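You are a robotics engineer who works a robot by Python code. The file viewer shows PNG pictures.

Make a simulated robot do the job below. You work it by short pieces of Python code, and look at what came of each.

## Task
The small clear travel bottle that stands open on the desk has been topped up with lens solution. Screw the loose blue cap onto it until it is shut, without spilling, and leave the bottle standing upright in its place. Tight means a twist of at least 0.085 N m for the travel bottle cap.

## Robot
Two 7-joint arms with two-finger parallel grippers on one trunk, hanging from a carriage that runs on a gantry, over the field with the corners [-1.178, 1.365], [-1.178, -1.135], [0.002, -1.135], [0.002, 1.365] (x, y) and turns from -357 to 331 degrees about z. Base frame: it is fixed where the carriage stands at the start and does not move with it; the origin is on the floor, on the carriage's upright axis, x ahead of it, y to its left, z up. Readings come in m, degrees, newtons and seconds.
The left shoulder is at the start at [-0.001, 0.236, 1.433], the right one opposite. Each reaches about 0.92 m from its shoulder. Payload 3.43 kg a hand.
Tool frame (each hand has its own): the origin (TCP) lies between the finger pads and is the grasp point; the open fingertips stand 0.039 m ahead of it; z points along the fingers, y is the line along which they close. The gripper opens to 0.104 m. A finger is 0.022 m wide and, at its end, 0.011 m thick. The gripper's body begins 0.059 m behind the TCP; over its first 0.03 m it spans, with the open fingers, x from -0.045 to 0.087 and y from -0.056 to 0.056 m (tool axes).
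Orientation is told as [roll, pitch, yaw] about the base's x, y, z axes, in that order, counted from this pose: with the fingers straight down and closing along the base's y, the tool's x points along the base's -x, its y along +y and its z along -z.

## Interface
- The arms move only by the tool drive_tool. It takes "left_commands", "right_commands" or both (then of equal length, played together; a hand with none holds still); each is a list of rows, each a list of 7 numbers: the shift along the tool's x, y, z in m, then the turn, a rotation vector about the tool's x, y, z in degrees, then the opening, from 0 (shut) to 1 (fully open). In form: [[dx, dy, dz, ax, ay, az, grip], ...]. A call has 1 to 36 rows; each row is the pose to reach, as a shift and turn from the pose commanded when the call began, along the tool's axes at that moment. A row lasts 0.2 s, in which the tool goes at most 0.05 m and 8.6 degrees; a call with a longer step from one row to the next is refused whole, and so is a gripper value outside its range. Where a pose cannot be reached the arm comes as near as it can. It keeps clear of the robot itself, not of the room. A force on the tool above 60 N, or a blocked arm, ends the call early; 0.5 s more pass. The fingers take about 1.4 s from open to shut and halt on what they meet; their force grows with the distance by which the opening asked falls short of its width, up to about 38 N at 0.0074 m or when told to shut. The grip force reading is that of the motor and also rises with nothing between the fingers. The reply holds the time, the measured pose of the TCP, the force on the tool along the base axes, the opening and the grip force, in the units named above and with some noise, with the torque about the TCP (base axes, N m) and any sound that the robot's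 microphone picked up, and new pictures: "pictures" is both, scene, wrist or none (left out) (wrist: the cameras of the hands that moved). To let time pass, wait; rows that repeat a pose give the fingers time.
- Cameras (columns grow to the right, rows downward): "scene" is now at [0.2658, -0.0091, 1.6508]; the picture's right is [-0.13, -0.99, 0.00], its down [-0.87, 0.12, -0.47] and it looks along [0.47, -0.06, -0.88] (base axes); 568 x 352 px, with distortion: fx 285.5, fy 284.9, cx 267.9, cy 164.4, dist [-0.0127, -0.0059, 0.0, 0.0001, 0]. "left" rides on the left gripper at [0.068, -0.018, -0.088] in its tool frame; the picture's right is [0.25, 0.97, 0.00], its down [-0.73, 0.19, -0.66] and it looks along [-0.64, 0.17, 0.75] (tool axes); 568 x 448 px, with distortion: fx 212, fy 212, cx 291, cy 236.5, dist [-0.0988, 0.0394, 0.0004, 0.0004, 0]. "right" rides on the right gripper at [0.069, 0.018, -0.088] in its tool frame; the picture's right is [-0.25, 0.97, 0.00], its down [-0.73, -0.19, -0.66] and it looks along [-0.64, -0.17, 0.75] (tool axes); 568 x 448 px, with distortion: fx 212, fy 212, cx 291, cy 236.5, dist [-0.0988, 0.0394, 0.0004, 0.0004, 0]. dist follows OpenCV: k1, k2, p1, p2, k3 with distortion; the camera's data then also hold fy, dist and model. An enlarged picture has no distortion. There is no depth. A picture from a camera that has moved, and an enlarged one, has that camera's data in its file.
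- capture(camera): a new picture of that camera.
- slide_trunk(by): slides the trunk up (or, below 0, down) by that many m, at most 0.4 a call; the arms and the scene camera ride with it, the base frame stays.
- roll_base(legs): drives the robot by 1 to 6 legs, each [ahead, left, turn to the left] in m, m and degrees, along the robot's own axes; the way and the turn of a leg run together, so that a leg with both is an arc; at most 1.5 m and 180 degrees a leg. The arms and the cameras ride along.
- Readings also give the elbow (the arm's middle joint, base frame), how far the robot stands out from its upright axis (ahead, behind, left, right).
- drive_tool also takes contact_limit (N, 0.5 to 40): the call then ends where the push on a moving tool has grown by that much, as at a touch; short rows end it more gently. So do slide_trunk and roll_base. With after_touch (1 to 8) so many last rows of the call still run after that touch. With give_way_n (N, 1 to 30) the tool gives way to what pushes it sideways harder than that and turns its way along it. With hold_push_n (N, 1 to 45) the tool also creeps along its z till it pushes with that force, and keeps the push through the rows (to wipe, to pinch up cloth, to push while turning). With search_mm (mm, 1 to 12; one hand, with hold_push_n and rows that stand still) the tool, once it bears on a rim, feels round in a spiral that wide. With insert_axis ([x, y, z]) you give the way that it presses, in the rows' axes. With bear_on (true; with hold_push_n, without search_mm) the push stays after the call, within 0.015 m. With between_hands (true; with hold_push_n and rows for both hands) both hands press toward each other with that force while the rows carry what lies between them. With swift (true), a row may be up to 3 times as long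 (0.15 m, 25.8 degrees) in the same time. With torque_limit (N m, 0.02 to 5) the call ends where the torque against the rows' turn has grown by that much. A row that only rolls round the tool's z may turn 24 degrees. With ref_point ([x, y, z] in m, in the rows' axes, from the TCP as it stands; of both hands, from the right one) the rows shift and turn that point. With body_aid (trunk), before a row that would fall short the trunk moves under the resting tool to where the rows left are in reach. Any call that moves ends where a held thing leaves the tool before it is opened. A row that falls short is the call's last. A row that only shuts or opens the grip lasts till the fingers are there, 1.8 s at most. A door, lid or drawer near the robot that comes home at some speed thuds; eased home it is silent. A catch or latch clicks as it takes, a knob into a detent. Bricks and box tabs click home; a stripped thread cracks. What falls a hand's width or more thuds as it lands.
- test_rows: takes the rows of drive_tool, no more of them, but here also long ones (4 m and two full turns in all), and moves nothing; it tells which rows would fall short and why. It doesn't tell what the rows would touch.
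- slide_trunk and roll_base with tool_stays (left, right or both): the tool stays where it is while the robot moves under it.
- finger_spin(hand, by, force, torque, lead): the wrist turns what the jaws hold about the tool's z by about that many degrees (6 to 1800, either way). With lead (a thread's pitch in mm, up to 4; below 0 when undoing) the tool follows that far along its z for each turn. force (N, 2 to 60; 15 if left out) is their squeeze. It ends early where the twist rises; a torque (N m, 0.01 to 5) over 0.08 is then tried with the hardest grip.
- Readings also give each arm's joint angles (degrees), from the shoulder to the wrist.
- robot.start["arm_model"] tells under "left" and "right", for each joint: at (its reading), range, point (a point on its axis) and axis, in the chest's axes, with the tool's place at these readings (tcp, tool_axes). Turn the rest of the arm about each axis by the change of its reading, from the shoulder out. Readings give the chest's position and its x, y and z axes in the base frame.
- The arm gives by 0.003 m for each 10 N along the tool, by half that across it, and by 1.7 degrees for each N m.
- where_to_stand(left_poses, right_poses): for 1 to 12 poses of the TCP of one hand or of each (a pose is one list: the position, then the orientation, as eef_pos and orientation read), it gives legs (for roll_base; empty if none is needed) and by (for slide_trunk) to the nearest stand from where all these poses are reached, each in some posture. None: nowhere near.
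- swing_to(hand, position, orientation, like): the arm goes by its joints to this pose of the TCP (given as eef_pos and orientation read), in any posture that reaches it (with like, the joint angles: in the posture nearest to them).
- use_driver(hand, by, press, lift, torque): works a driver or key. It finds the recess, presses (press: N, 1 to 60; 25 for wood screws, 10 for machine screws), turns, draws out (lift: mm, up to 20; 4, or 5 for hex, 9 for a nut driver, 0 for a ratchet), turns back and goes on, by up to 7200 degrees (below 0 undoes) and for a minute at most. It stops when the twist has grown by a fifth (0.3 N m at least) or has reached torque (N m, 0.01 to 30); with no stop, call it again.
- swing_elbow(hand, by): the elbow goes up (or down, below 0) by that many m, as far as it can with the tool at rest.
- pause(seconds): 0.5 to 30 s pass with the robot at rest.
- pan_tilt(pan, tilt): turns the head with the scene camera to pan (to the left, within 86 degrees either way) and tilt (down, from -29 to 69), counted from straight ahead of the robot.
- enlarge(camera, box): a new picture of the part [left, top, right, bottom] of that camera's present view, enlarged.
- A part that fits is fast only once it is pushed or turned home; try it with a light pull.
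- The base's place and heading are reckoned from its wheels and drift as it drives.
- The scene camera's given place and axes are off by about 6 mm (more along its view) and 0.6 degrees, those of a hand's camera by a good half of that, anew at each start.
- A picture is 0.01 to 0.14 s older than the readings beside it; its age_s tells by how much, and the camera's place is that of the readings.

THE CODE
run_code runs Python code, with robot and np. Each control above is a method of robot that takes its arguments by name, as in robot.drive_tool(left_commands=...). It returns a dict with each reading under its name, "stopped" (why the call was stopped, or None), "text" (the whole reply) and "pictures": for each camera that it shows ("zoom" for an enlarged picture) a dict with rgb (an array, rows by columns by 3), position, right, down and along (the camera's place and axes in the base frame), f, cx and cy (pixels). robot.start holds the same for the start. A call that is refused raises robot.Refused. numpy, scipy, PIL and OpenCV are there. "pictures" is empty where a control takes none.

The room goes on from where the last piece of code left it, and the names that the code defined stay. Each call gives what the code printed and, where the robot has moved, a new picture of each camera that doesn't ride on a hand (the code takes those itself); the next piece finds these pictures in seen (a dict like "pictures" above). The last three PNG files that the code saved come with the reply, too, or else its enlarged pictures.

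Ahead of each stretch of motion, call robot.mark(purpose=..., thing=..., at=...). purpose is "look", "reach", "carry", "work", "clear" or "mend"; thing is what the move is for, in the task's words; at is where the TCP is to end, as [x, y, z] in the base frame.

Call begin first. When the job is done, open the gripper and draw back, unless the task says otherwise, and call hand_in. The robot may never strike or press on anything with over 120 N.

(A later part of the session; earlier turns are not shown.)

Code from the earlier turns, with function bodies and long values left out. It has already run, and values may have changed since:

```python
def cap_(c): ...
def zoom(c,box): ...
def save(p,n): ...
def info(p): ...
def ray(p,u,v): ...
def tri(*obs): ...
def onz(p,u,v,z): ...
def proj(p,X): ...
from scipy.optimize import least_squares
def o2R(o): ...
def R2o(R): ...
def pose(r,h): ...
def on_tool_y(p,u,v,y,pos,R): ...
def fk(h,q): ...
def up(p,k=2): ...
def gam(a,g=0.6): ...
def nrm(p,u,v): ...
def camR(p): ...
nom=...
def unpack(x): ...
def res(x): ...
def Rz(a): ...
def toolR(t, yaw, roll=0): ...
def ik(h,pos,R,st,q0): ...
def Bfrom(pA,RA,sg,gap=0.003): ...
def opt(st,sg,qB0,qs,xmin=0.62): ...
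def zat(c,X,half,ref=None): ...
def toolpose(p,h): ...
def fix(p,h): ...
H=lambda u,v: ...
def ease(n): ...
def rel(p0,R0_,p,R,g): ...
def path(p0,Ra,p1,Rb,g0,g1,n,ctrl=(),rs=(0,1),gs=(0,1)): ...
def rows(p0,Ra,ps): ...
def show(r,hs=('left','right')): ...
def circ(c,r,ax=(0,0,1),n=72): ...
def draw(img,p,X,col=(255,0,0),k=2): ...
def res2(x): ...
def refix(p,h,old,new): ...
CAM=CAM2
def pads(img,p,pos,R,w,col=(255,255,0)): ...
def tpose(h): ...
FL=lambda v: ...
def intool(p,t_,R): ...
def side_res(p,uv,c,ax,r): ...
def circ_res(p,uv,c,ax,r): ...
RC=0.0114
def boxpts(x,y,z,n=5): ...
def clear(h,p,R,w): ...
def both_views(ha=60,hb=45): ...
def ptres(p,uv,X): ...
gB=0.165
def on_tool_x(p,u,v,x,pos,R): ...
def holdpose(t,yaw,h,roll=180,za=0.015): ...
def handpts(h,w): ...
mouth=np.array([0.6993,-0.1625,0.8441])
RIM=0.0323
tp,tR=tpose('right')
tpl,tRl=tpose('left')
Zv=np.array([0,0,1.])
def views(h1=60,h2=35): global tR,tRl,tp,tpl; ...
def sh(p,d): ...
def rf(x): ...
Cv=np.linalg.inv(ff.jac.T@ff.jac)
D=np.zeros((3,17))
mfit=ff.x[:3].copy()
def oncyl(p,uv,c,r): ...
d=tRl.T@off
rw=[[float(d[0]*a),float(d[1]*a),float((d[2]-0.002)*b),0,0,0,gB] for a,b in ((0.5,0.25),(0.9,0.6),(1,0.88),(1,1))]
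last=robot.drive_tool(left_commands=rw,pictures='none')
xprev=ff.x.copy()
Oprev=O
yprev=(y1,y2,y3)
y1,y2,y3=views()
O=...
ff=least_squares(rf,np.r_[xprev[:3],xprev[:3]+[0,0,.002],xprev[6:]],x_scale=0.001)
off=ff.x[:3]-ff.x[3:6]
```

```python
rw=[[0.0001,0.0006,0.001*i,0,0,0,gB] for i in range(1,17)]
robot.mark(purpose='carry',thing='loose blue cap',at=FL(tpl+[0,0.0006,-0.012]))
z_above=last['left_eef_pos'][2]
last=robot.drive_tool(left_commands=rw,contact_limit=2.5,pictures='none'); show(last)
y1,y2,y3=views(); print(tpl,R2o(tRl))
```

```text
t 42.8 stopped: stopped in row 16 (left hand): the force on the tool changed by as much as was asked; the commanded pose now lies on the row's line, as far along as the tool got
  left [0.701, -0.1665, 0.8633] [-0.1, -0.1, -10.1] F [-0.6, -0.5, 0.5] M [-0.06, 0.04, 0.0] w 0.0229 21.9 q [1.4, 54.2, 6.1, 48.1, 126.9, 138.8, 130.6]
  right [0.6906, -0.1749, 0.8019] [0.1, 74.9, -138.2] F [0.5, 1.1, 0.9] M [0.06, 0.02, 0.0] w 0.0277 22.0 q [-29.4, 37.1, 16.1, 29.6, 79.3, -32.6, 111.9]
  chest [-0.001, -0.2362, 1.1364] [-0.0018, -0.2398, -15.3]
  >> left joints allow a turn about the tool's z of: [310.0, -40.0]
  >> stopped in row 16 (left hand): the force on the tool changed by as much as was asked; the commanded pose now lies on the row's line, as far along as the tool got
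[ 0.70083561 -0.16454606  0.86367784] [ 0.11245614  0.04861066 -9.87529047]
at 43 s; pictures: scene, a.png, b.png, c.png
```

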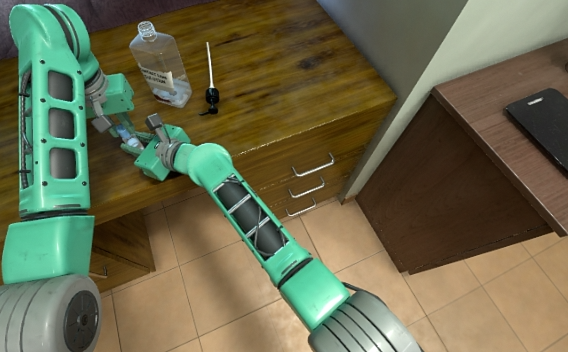

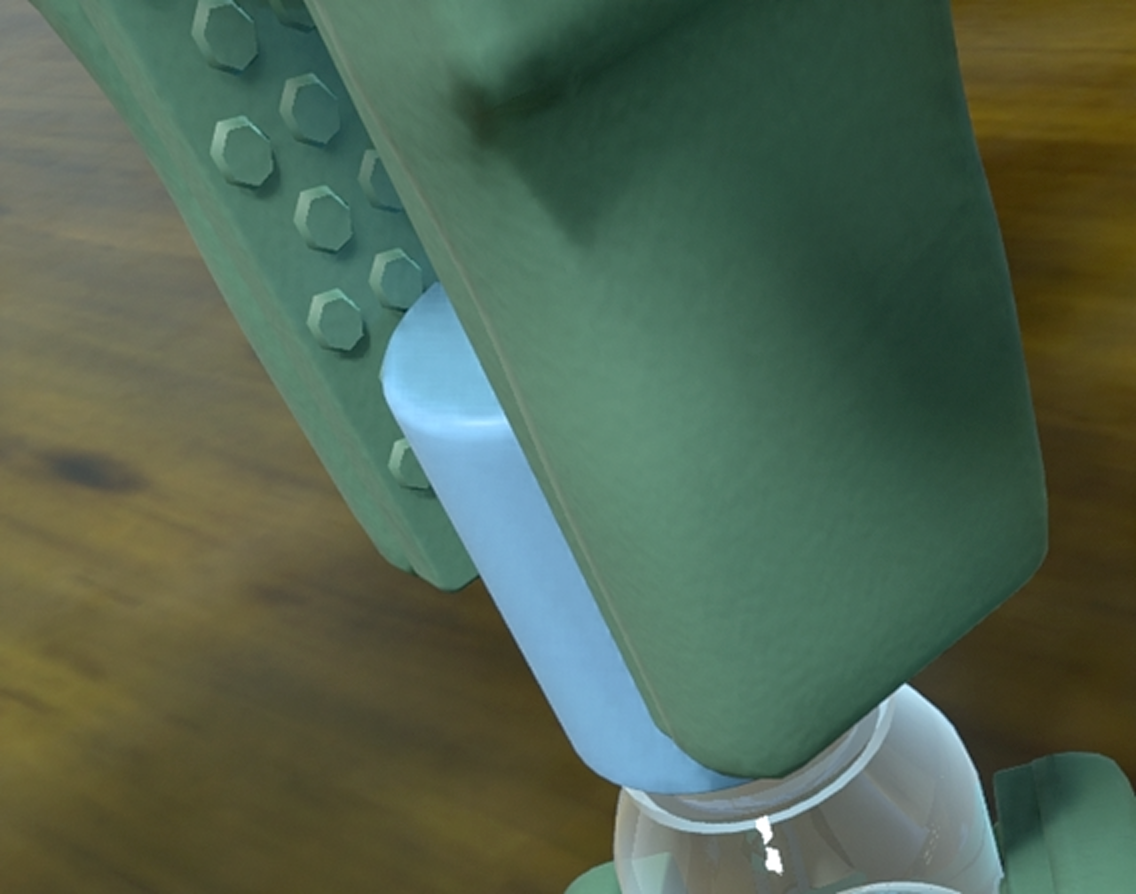

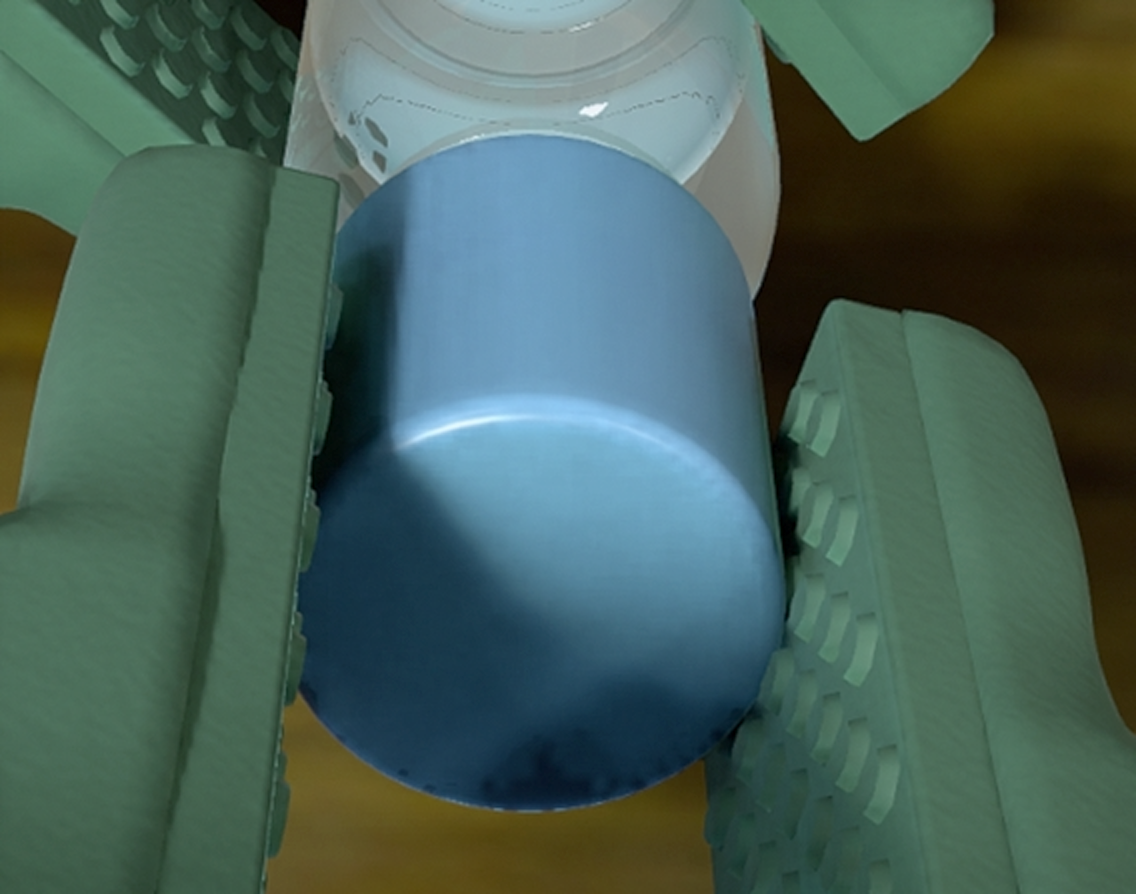

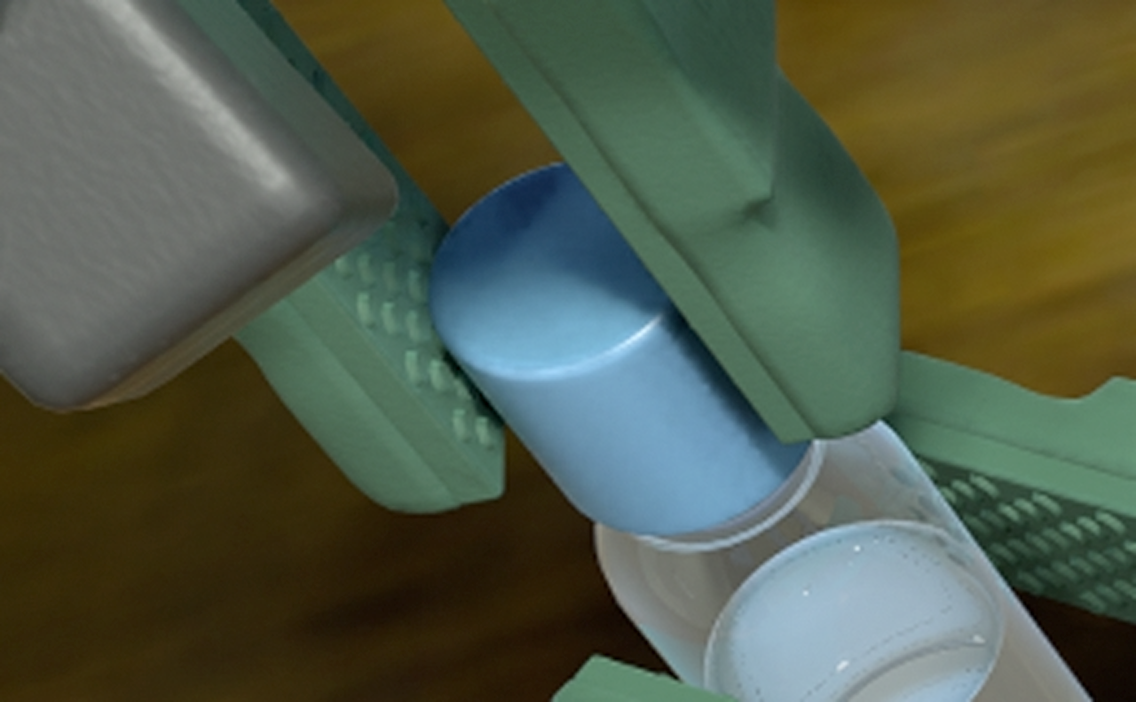

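```python
steps=[8,14]+[18]*11+[16,14,12,10,8,4]
ang=np.cumsum(steps); print(ang[-1],len(ang))
rw=[[0,0,float(0.0032*a/360),0,0,float(a),gB] for a in ang]
tx=robot.test_rows(left_commands=rw)['text']; print(tx)
if tx.startswith('every'):
    robot.mark(purpose='work',thing='blue cap on the travel bottle',at=FL(tpl-[0,0,0.0024]))
    last=robot.drive_tool(left_commands=rw,hold_push_n=3,torque_limit=0.11,pictures='none'); show(last)
    y1,y2,y3=views(90,45); print(tpl,R2o(tRl))
```

```text
284 19
every row is in reach
t 47.0 stopped: None
  left [0.7014, -0.165, 0.8609] [0.0, -0.2, 65.9] F [-1.0, -0.3, 3.4] M [0.05, 0.02, 0.02] w 0.0229 22.1 q [1.4, 46.8, 36.8, 16.6, 136.2, 124.8, -144.1]
  right [0.691, -0.1749, 0.8019] [0.2, 74.9, -138.2] F [1.0, -0.3, -0.3] M [-0.01, 0.05, -0.03] w 0.0277 21.8 q [-29.4, 37.2, 16.2, 29.5, 79.1, -32.5, 112.1]
  chest [-0.0008, -0.2362, 1.1364] [-0.0018, -0.2398, -15.3]
  >> left joints allow a turn about the tool's z of: [30.0, -320.0]
[ 0.70218817 -0.16523124  0.86112601] [ 0.1123484   0.09232095 65.92634218]
at 47 s; pictures: scene, a.png, b.png, c.png
```

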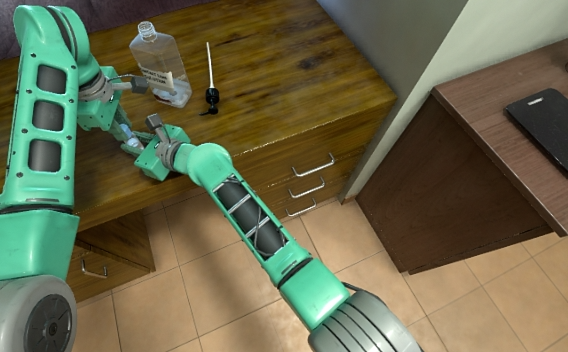

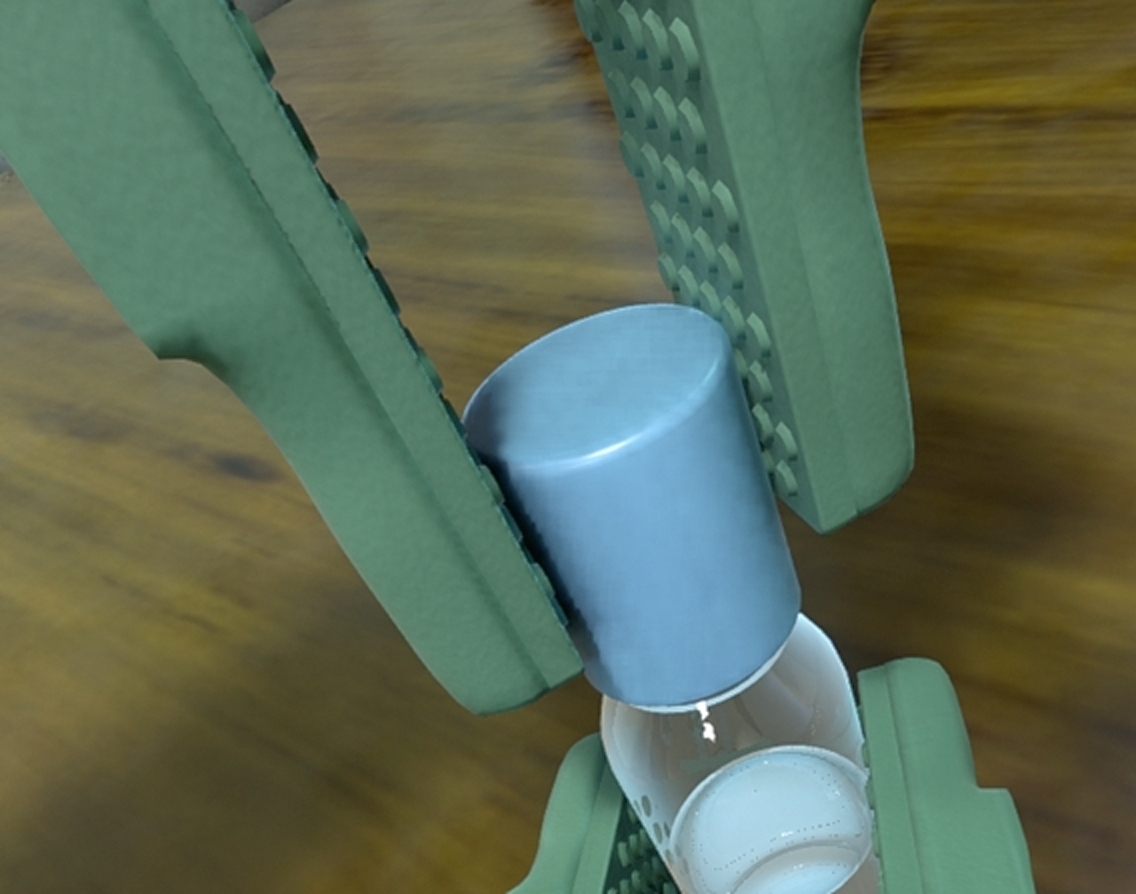

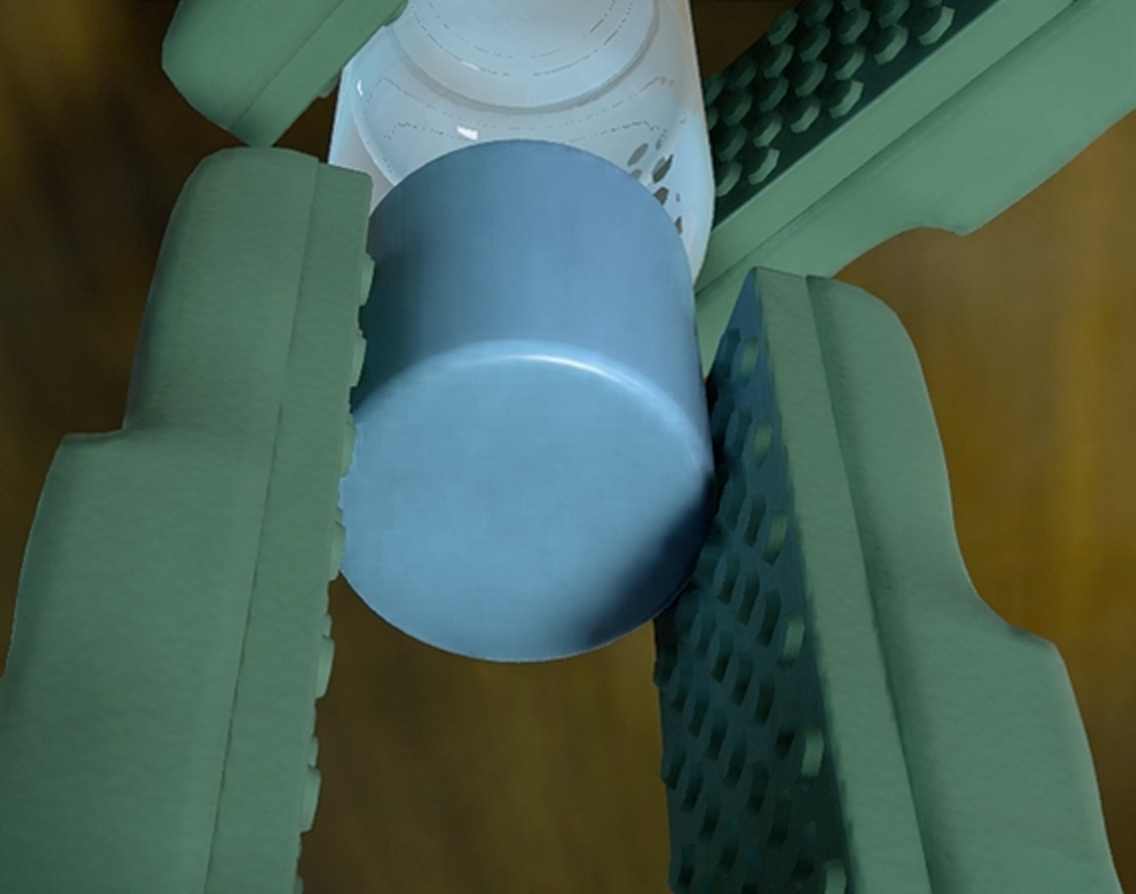

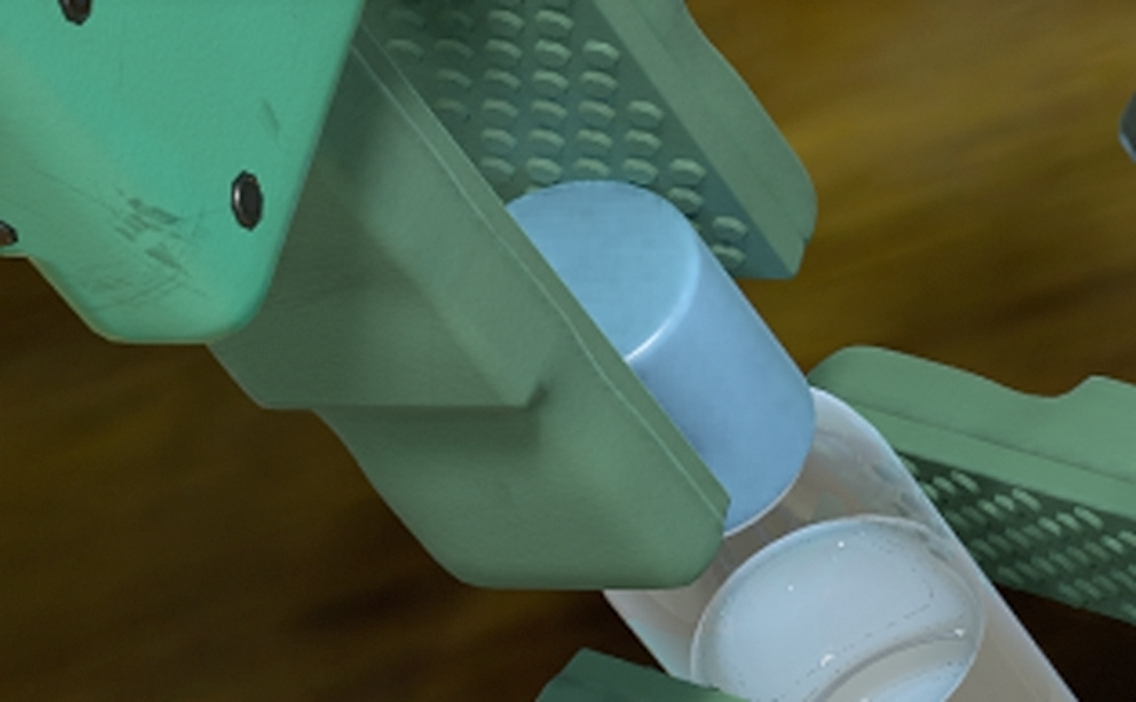

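```python
pr_=fix(cap_('right'),'right'); before=zat('right',mouth-[0,0,0.02],115,pr_)
robot.mark(purpose='work',thing='blue cap on the travel bottle',at=FL(tpl-[0,0,0.0015]))
last=robot.finger_spin(hand='left',by=360,force=22,torque=0.13,lead=3.2); show(last)
y1,y2,y3=views(90,45)
after=zat('right',mouth-[0,0,0.02],115,pr_); save(np.hstack([before['rgb'],after['rgb']]),'c.png')
```

```text
t 68.0 stopped: the twist at the wrist rose to the torque asked for
  left [0.7009, -0.1655, 0.8585] [0.4, -0.1, -124.0] F [-0.6, 0.5, 0.2] M [-0.01, 0.0, 0.0] w 0.0349 0.1 q [1.5, 50.4, 14.9, 41.5, 129.6, 135.4, 19.1]
  right [0.6905, -0.175, 0.8019] [0.3, 74.8, -137.9] F [0.5, 0.0, -0.6] M [0.03, -0.02, -0.01] w 0.0277 21.5 q [-29.4, 37.1, 16.2, 29.6, 79.2, -32.6, 111.9]
  chest [-0.0009, -0.2362, 1.1364] [-0.0018, -0.2398, -15.3]
  >> left_mean force: [-0.24, 0.22, -0.11]
  >> right_mean force: [0.45, -0.36, 0.39]
  >> fingers rolled: 249.0
  >> strokes: 4
at 68 s; pictures: scene, a.png, b.png, c.png
```

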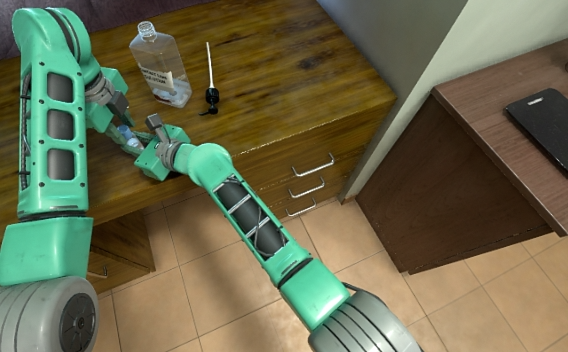

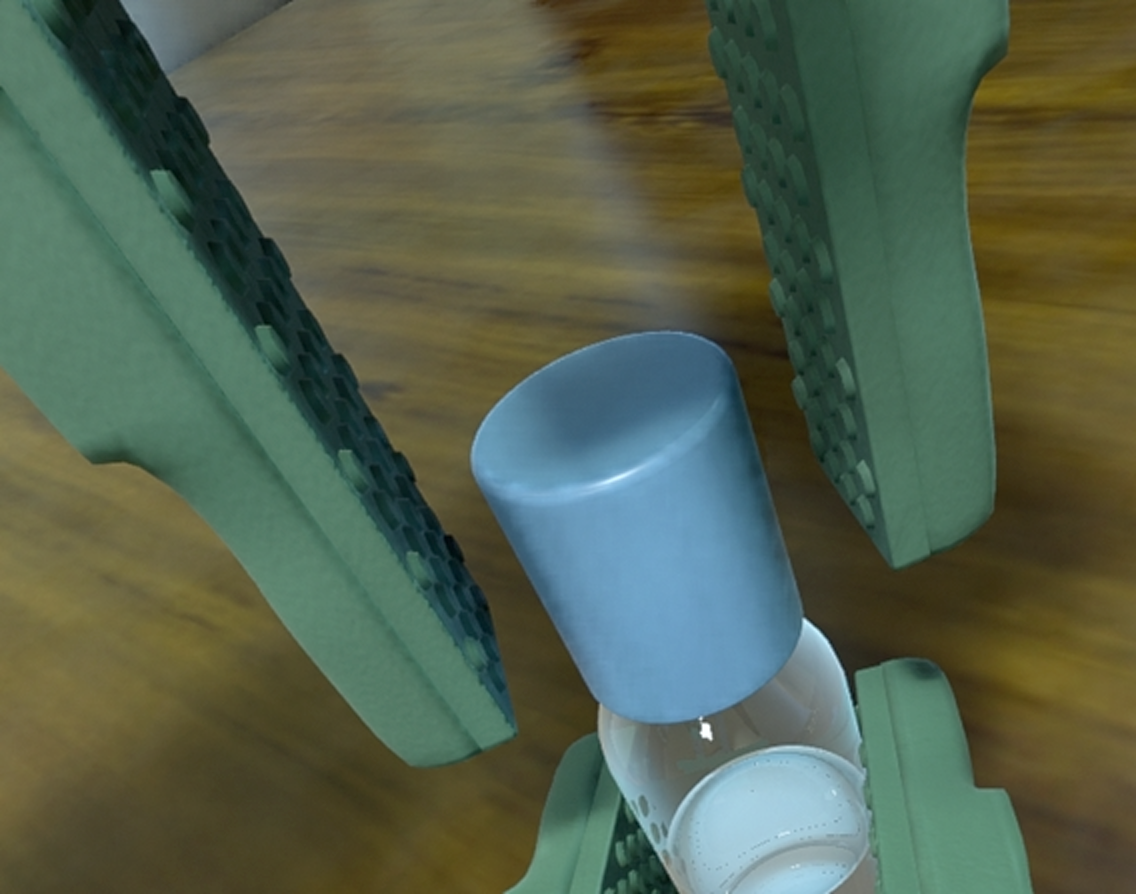

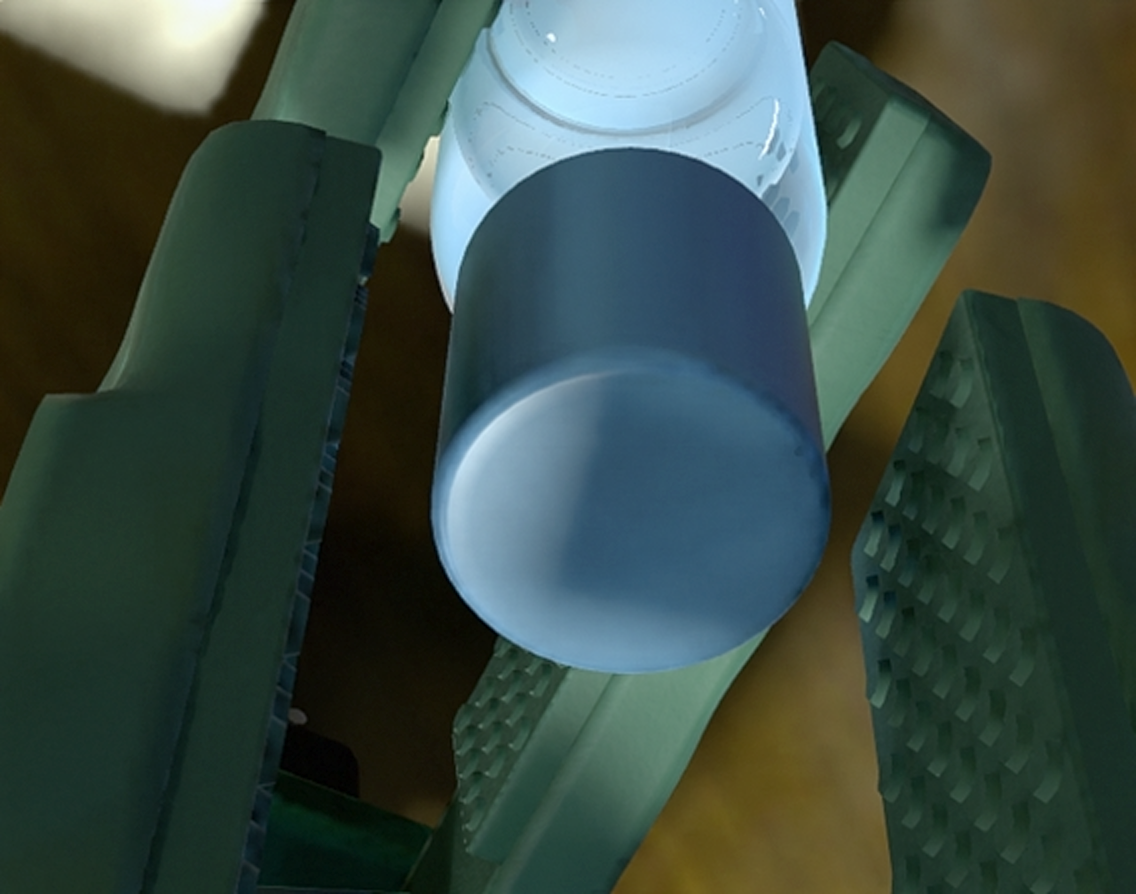

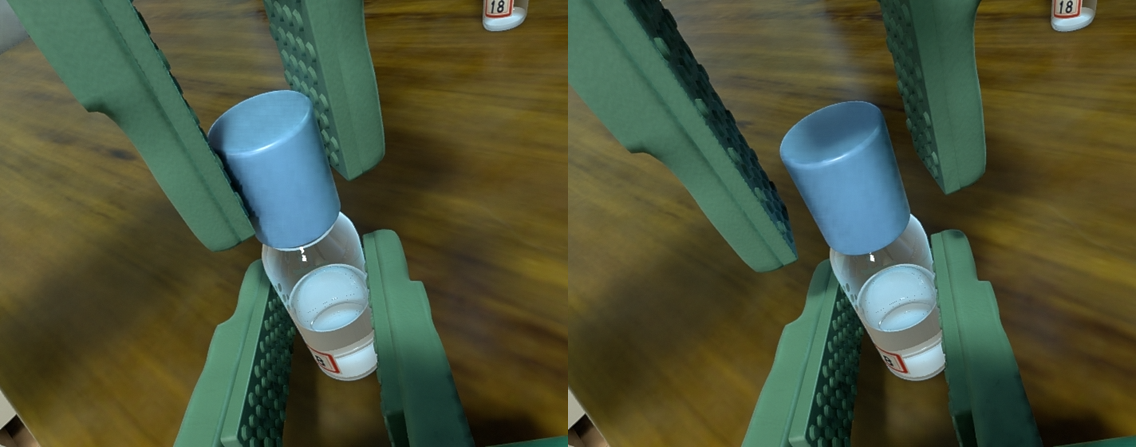

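```python
def rf3(x):
    c=x[:3]; ax=np.array([x[3],x[4],1.]);ax/=np.linalg.norm(ax); b=sh(y2,x[5:8]); top=c+ax*0.0243
    r=[side_res(y1,uv,c,ax,RC) for uv in [(485,500),(540,601),(592,694),(738,380),(770,493),(800,600)]]
    r+=[circ_res(y1,uv,c,ax,RC-0.0001) for uv in [(620,717),(660,724),(720,711),(775,674)]]
    r+=[circ_res(y1,uv,top,ax,RC-0.0005) for uv in [(520,384),(600,341),(670,331)]]
    r+=[side_res(b,uv,c,ax,RC) for uv in [(453,310),(439,450),(803,290),(821,440)]]
    r+=[circ_res(b,uv,c,ax,RC-0.0001) for uv in [(630,147),(520,183),(740,184)]]+[circ_res(b,uv,top,ax,RC-0.0004) for uv in [(630,674),(500,637),(770,628)]]
    return np.r_[np.array(r)/0.00012,x[5:8]/0.0015]
f3=least_squares(rf3,np.r_[mfit-[0,0,.016],0,0,0,0,0],x_scale=0.001); print(f3.x.round(4),f3.fun.round(1))
tq,Rq=toolpose(refix(yprev[0],'right',CAM,nom),'right')
print('rim relative to mouth',(f3.x[:3]-tp)-(mfit-tq),'tilt deg',np.degrees(np.hypot(*f3.x[3:5])))
gL=last['left_gripper_width']/0.104
rwB=[[0,0,float(-0.075*s),0,0,0,float(min(0.6,gL+0.5*s))] for s in ease(9)]; rwB+=[rwB[-1]]*2
rwA=[[0,0,0,0,0,0,g] for g in (0.32,0.44,0.56,0.6)]+rows(tp,tR,path(tp,tR,tp-0.085*tR[:,2]+[0,0,0.015],tR,0.6,0.6,7))
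print(robot.test_rows(left_commands=rwB,right_commands=rwA)['text'])
```

```text
[ 7.007e-01 -1.662e-01  8.267e-01 -8.400e-03 -1.120e-02 -1.900e-03
 -2.300e-03  3.000e-04] [ 0.5  0.7 -0.   0.2  0.5  0.6 -0.5 -0.1  0.4  0.6  0.9 -0.3 -0.2  0.4
 -0.8  0.1 -0.  -0.7  0.   0.3  0.6 -0.7 -0.4 -1.3 -1.5  0.2]
rim relative to mouth [ 0.00044226  0.0007889  -0.01768192] tilt deg 0.80364715558647
rows 7 max step [0.018 0.   ]
every row is in reach
at 68 s; pictures: scene
```

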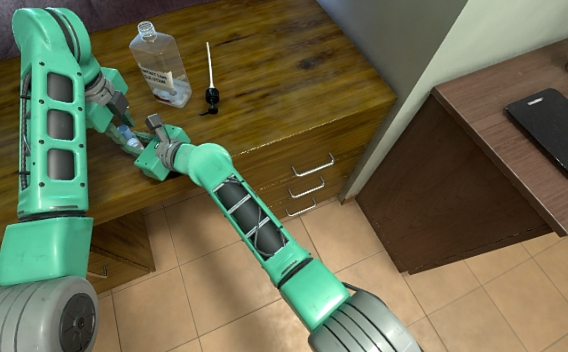

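```python
rwB2=[[0,0,float(-0.105*s),0,0,0,float(min(0.6,gL+0.8*s))] for s in ease(12)]
pEnd=tp-0.11*tR[:,2]+[0,0,0.015]
rwA2=[[0,0,0,0,0,0,g] for g in (0.32,0.44,0.56,0.6)]+rows(tp,tR,path(tp,tR,pEnd,tR,0.6,0.6,8))
tx=robot.test_rows(left_commands=rwB2,right_commands=rwA2)['text']; print(tx)
if tx.startswith('every'): rwA,rwB=rwA2,rwB2
else: pEnd=tp-0.085*tR[:,2]+[0,0,0.015]
robot.mark(purpose='clear',thing='small clear travel bottle',at=FL(pEnd))
last=robot.drive_tool(left_commands=rwB,right_commands=rwA,pictures='none'); show(last)
pr_=fix(cap_('right'),'right'); e1=fix(zat('right',mouth-[0,0,0.035],70,pr_),'right'); im=up(e1)
draw(im,e1,circ([0.7003,-0.1645,0.762],0.0138)); draw(im,e1,circ([0.7003,-0.1645,0.851],RC)); save(im,'a.png')
save(up(zat('scene',[0.80,-0.22,0.82],80)),'b.png')
```

```text
rows 8 max step [0.019 0.   ]
every row is in reach
t 70.9 stopped: None
  left [0.7015, -0.1656, 0.9638] [0.5, 0.0, -123.8] F [-0.2, 0.1, -0.7] M [0.01, -0.03, 0.01] w 0.0624 0.2 q [1.4, 56.1, 24.5, 33.9, 117.4, 151.2, 7.1]
  right [0.6115, -0.2449, 0.8452] [0.4, 75.0, -137.8] F [-0.4, -0.4, 0.1] M [0.02, -0.04, 0.0] w 0.0621 0.1 q [-24.1, 2.3, 43.9, 51.2, 67.1, -46.0, 134.4]
  chest [-0.0008, -0.2362, 1.1364] [-0.0018, -0.2398, -15.3]
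  >> left joints allow a turn about the tool's z of: [190.0, -170.0]
  >> right joints allow a turn about the tool's z of: [60.0, -310.0]
at 71 s; pictures: scene, a.png, b.png
```

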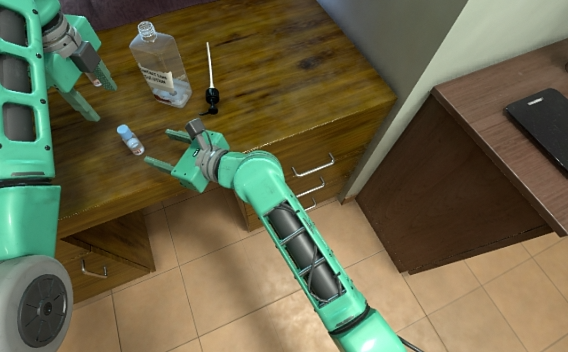

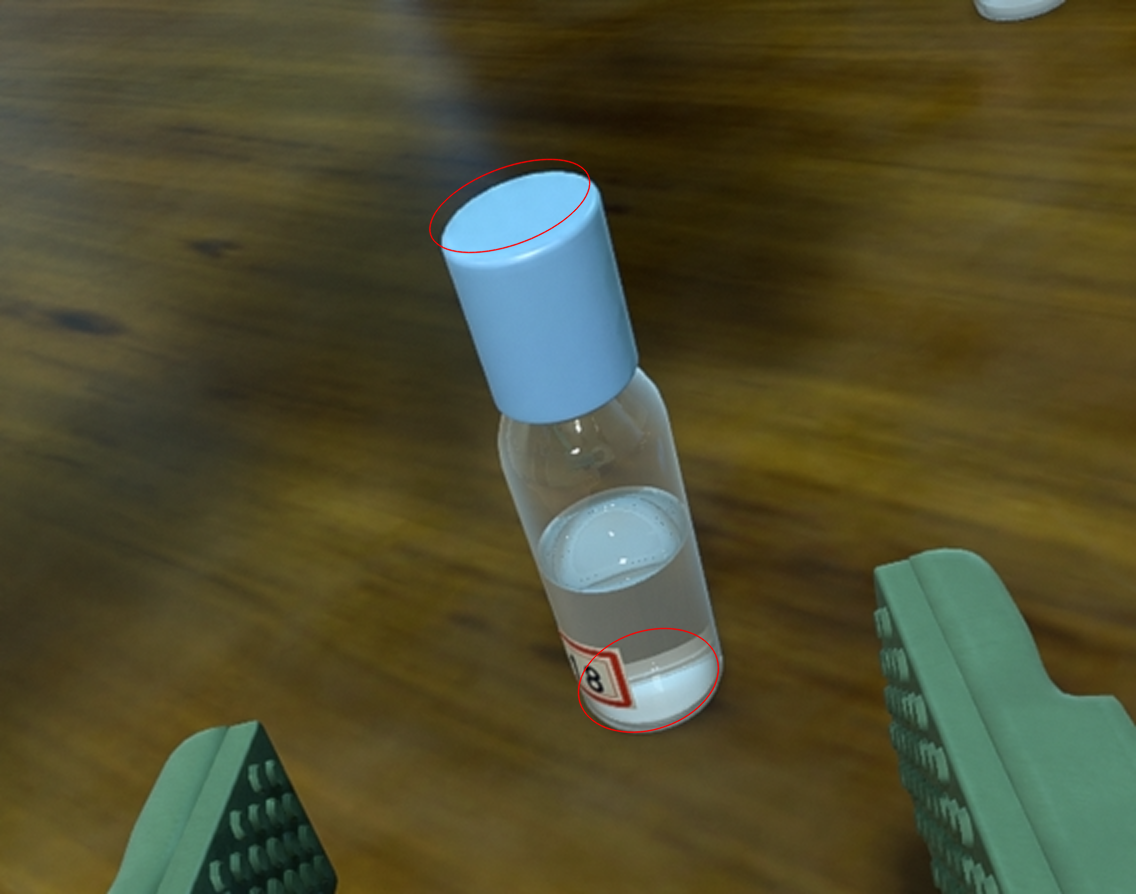

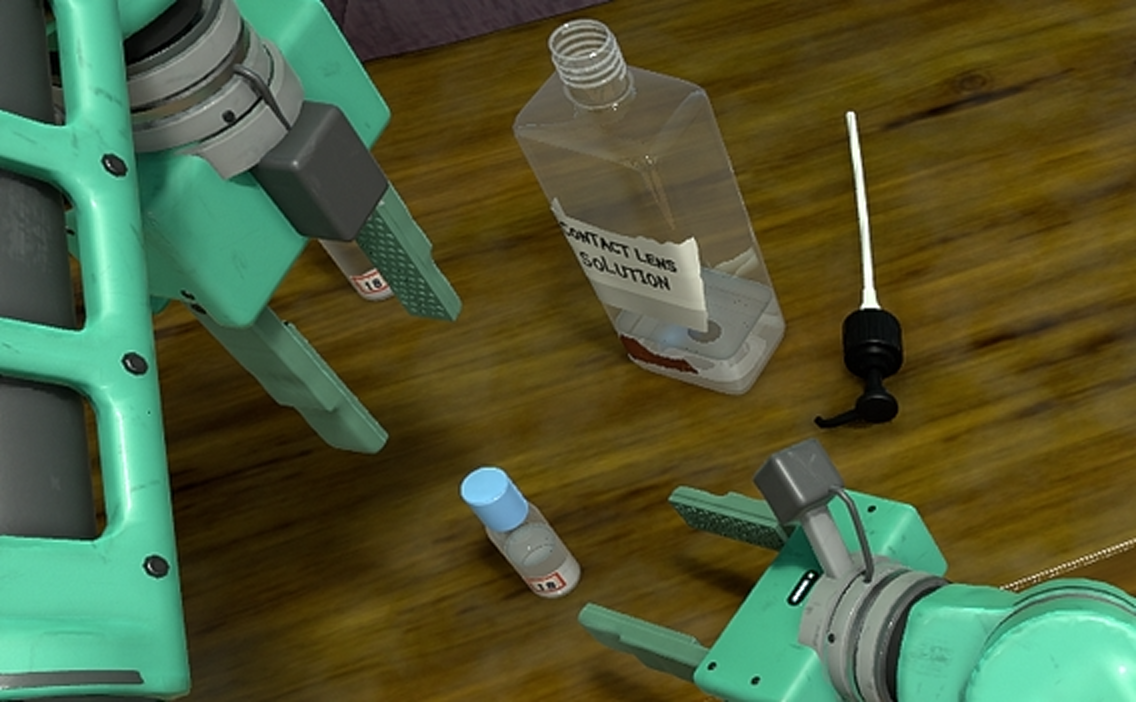

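Request:
hand_in()

```text
Handed in.
```

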